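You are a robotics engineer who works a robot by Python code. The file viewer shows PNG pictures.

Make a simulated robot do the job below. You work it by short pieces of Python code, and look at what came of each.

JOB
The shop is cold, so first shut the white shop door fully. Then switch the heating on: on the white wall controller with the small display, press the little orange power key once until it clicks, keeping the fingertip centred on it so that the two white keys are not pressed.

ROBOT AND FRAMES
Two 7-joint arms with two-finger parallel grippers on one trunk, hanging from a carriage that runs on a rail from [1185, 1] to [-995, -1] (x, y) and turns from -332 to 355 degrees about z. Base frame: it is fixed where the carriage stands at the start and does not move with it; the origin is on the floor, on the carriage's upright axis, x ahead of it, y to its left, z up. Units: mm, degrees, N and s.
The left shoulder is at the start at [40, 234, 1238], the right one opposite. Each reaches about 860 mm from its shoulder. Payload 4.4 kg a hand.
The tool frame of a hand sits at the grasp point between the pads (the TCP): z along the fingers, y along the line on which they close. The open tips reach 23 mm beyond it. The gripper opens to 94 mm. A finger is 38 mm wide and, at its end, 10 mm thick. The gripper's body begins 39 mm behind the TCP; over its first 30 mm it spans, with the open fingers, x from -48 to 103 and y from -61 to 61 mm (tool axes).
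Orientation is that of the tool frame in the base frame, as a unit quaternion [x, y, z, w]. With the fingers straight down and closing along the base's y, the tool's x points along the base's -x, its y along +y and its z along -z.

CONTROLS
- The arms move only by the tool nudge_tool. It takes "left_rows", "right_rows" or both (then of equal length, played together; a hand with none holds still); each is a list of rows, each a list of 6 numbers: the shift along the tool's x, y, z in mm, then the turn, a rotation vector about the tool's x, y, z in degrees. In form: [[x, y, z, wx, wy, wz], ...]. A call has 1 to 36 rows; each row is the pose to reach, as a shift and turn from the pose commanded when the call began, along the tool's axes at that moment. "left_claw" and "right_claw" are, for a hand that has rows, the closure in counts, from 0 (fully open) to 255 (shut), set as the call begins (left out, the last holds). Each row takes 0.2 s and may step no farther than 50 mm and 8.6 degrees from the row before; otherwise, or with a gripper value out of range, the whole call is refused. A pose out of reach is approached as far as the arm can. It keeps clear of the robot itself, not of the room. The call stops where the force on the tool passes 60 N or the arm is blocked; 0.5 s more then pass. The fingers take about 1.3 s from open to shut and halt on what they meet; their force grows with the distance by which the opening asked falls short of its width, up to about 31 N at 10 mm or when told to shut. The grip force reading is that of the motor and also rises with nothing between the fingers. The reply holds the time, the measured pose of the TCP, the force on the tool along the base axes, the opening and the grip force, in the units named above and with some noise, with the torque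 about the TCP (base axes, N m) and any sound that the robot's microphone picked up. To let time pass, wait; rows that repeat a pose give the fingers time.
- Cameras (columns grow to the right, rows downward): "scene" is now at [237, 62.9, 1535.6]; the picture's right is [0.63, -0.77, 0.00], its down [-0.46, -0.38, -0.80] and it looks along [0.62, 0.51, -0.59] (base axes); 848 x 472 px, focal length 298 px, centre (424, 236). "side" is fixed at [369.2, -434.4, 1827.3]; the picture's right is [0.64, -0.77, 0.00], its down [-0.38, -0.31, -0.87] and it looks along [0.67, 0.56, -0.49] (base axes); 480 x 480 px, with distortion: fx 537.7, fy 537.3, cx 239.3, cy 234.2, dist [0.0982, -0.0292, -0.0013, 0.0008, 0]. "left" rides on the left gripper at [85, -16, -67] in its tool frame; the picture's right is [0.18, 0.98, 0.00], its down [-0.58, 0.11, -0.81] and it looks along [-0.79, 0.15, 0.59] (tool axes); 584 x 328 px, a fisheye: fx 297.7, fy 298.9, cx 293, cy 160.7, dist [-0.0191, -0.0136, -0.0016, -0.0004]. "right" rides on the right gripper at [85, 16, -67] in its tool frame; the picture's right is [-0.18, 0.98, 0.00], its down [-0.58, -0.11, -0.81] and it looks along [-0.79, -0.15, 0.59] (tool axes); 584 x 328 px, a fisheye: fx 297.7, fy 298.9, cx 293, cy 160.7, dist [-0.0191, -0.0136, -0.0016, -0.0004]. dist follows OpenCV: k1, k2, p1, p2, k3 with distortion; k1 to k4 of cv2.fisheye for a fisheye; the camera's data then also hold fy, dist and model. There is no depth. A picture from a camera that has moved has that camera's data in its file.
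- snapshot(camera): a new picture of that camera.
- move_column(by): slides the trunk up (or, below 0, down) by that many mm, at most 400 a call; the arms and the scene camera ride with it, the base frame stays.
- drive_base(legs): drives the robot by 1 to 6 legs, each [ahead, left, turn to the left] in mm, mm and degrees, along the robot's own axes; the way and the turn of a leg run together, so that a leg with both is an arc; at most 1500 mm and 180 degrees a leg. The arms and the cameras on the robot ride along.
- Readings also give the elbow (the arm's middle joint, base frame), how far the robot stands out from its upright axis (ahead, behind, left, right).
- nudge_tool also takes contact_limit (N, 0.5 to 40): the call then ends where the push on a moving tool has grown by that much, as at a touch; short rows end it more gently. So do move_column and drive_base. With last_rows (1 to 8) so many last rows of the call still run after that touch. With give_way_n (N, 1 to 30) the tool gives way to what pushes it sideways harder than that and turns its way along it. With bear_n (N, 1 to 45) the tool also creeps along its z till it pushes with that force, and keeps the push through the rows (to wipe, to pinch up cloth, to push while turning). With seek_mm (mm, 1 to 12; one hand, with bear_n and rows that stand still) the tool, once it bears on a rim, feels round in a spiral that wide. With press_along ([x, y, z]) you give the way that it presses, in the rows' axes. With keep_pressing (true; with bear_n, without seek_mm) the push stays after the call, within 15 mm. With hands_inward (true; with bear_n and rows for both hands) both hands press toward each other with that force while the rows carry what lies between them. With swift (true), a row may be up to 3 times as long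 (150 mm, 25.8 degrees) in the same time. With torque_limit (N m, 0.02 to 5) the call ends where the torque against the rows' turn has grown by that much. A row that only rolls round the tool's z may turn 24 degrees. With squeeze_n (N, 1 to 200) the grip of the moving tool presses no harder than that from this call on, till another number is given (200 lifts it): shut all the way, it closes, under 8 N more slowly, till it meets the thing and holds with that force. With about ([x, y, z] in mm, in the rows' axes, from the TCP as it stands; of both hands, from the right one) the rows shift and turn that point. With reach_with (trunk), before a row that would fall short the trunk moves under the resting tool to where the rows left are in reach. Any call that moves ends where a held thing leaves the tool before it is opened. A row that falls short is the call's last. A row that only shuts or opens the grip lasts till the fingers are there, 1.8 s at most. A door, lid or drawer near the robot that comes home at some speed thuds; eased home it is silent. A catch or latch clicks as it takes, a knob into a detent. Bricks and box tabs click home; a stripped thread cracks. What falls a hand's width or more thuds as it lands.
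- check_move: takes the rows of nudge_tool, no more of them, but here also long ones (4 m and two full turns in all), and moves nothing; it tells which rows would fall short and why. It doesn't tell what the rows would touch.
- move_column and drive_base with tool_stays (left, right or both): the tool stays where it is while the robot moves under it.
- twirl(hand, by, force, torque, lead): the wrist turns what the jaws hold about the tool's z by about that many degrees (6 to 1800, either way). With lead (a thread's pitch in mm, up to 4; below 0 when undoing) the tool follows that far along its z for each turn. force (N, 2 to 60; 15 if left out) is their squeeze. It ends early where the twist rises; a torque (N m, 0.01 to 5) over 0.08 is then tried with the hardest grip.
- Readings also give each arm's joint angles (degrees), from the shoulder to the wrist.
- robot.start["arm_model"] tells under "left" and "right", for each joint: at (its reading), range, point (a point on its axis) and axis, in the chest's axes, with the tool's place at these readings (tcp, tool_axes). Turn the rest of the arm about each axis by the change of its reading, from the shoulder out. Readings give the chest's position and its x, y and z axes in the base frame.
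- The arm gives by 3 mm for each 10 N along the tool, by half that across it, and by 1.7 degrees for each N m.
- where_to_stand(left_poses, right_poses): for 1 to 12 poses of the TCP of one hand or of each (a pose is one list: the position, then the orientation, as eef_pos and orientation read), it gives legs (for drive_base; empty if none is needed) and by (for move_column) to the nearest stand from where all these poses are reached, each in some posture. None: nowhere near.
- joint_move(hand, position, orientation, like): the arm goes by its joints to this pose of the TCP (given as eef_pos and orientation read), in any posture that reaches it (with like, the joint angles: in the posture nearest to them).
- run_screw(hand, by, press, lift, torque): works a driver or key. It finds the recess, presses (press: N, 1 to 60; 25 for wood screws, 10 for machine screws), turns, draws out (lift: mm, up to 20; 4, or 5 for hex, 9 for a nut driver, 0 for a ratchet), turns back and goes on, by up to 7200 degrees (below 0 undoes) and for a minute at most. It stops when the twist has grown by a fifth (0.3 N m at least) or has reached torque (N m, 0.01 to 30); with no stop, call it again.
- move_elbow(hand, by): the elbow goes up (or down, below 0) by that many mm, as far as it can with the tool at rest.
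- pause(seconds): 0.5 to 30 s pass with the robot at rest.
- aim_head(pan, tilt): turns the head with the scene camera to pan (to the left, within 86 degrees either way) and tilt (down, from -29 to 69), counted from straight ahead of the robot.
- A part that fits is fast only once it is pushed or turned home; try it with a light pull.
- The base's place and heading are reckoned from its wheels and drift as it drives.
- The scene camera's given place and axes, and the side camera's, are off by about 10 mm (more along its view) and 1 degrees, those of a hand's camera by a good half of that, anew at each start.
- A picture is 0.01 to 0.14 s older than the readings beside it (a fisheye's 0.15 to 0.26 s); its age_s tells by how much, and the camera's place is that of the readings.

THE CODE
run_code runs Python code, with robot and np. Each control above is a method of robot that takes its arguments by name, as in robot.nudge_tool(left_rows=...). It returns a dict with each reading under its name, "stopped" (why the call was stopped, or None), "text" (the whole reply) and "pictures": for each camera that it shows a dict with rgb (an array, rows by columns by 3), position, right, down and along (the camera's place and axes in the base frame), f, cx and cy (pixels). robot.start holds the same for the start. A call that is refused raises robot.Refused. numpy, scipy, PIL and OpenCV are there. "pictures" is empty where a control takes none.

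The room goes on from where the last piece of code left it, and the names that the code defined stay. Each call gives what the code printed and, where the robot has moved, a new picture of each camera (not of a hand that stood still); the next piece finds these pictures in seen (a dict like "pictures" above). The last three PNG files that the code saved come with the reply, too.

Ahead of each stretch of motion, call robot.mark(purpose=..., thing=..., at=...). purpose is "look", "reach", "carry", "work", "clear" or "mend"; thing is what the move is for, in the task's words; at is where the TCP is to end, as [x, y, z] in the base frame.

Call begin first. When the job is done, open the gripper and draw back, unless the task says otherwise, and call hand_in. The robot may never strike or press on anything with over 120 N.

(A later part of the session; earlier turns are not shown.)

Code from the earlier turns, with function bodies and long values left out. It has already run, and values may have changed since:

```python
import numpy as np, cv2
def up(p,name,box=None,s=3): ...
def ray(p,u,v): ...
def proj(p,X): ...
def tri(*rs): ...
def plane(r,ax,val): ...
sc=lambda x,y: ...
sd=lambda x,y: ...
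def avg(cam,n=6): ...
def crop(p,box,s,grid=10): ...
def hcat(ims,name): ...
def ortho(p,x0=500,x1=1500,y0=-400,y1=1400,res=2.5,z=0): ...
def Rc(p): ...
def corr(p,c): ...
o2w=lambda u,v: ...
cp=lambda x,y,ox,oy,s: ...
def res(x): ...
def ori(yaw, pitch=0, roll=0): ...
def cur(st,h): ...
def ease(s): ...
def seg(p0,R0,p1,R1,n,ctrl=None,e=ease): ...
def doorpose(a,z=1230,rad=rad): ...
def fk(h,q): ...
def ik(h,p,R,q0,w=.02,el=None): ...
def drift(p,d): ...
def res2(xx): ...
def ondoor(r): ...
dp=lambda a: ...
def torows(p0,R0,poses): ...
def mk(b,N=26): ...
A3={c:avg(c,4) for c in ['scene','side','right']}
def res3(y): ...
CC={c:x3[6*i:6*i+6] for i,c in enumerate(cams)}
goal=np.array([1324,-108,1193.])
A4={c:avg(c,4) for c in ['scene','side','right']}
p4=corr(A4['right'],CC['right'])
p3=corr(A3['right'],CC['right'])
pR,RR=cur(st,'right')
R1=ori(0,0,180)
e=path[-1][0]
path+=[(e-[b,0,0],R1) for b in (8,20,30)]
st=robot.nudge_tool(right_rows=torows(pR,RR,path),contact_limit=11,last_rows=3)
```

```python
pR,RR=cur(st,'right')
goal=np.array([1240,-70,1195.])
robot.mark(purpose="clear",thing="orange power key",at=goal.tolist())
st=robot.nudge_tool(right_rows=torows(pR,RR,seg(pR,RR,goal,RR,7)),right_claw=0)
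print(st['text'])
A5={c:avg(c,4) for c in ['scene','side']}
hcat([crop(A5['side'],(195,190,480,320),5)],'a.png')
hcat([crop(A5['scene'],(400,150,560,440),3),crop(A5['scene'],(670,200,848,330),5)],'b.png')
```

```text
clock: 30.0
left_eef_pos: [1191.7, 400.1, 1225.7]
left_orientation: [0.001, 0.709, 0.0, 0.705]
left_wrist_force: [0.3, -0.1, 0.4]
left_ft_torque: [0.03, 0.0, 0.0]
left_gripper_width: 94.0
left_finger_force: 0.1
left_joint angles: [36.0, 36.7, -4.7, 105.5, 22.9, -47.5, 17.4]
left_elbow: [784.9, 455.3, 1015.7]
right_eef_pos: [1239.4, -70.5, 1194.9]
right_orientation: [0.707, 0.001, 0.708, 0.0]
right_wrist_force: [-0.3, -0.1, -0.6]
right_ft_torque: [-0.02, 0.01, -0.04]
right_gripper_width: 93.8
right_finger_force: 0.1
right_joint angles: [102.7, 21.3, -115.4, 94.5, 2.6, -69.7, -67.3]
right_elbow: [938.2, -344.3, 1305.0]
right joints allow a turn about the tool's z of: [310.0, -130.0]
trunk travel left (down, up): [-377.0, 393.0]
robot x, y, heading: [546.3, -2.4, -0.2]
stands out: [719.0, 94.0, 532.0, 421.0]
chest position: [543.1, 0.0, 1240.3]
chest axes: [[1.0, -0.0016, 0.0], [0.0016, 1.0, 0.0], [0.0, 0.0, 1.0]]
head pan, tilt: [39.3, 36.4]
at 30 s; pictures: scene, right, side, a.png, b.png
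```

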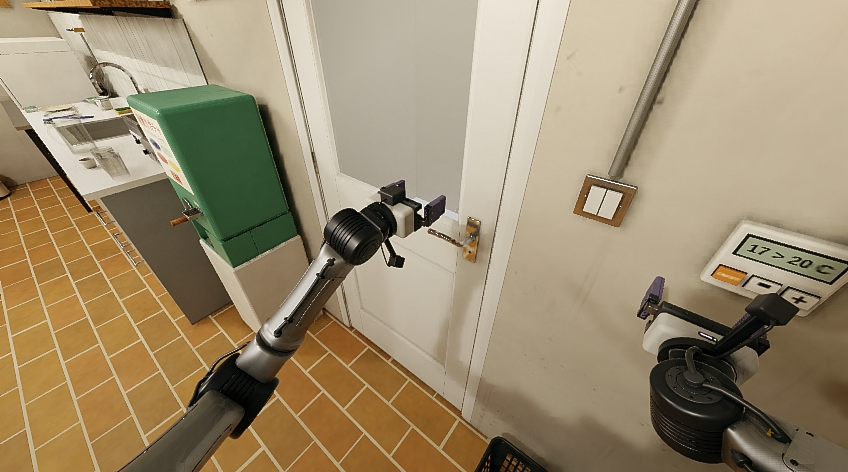

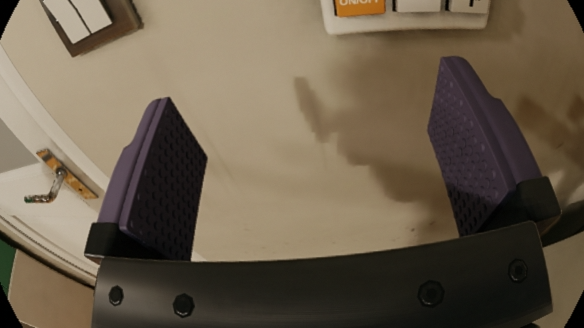

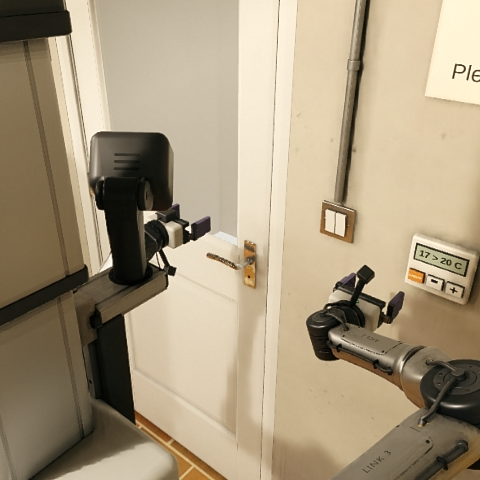

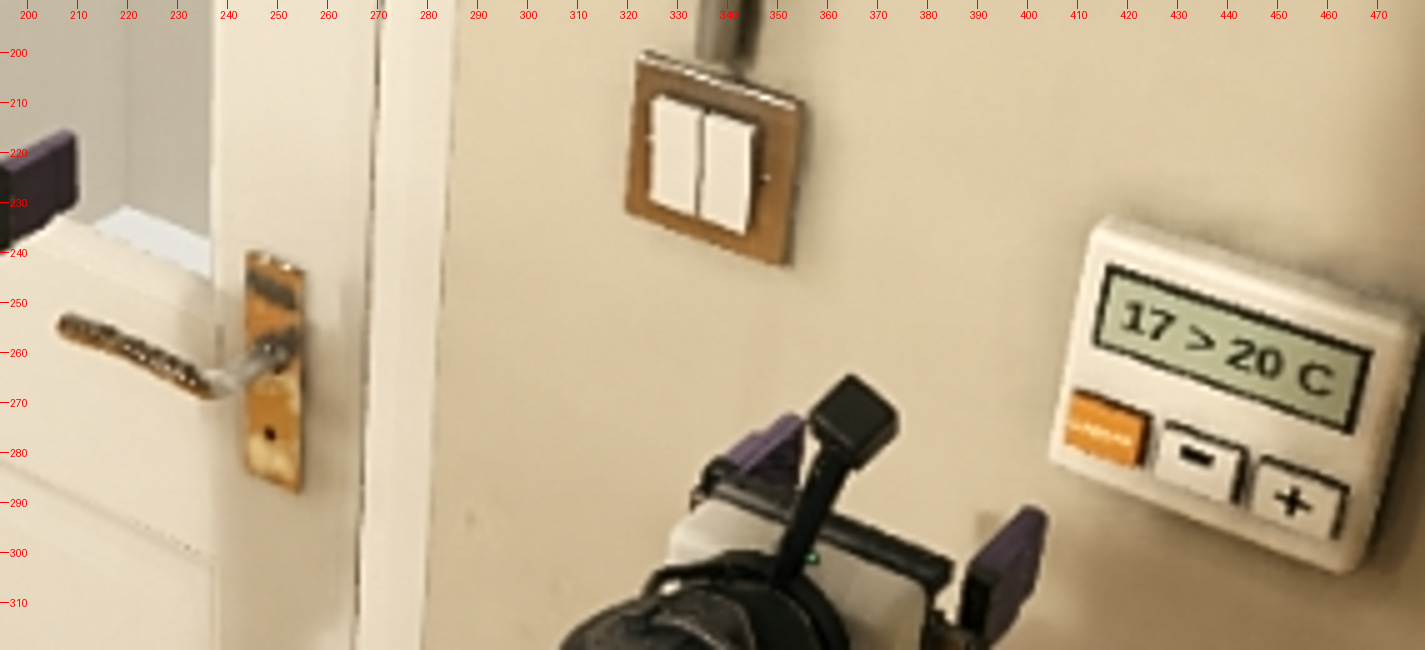

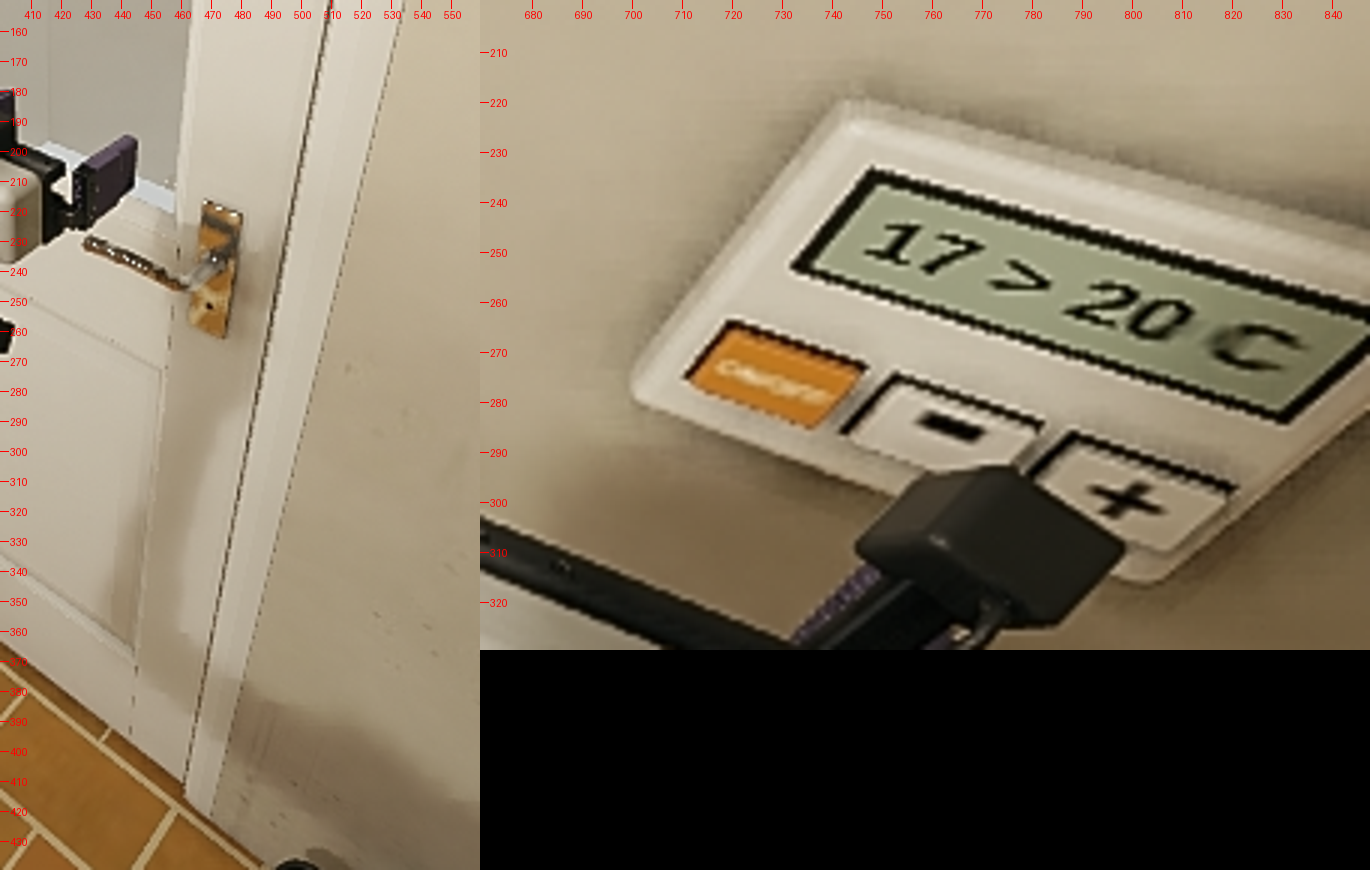

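Request:
hand_in()

```text
Handed in.
```

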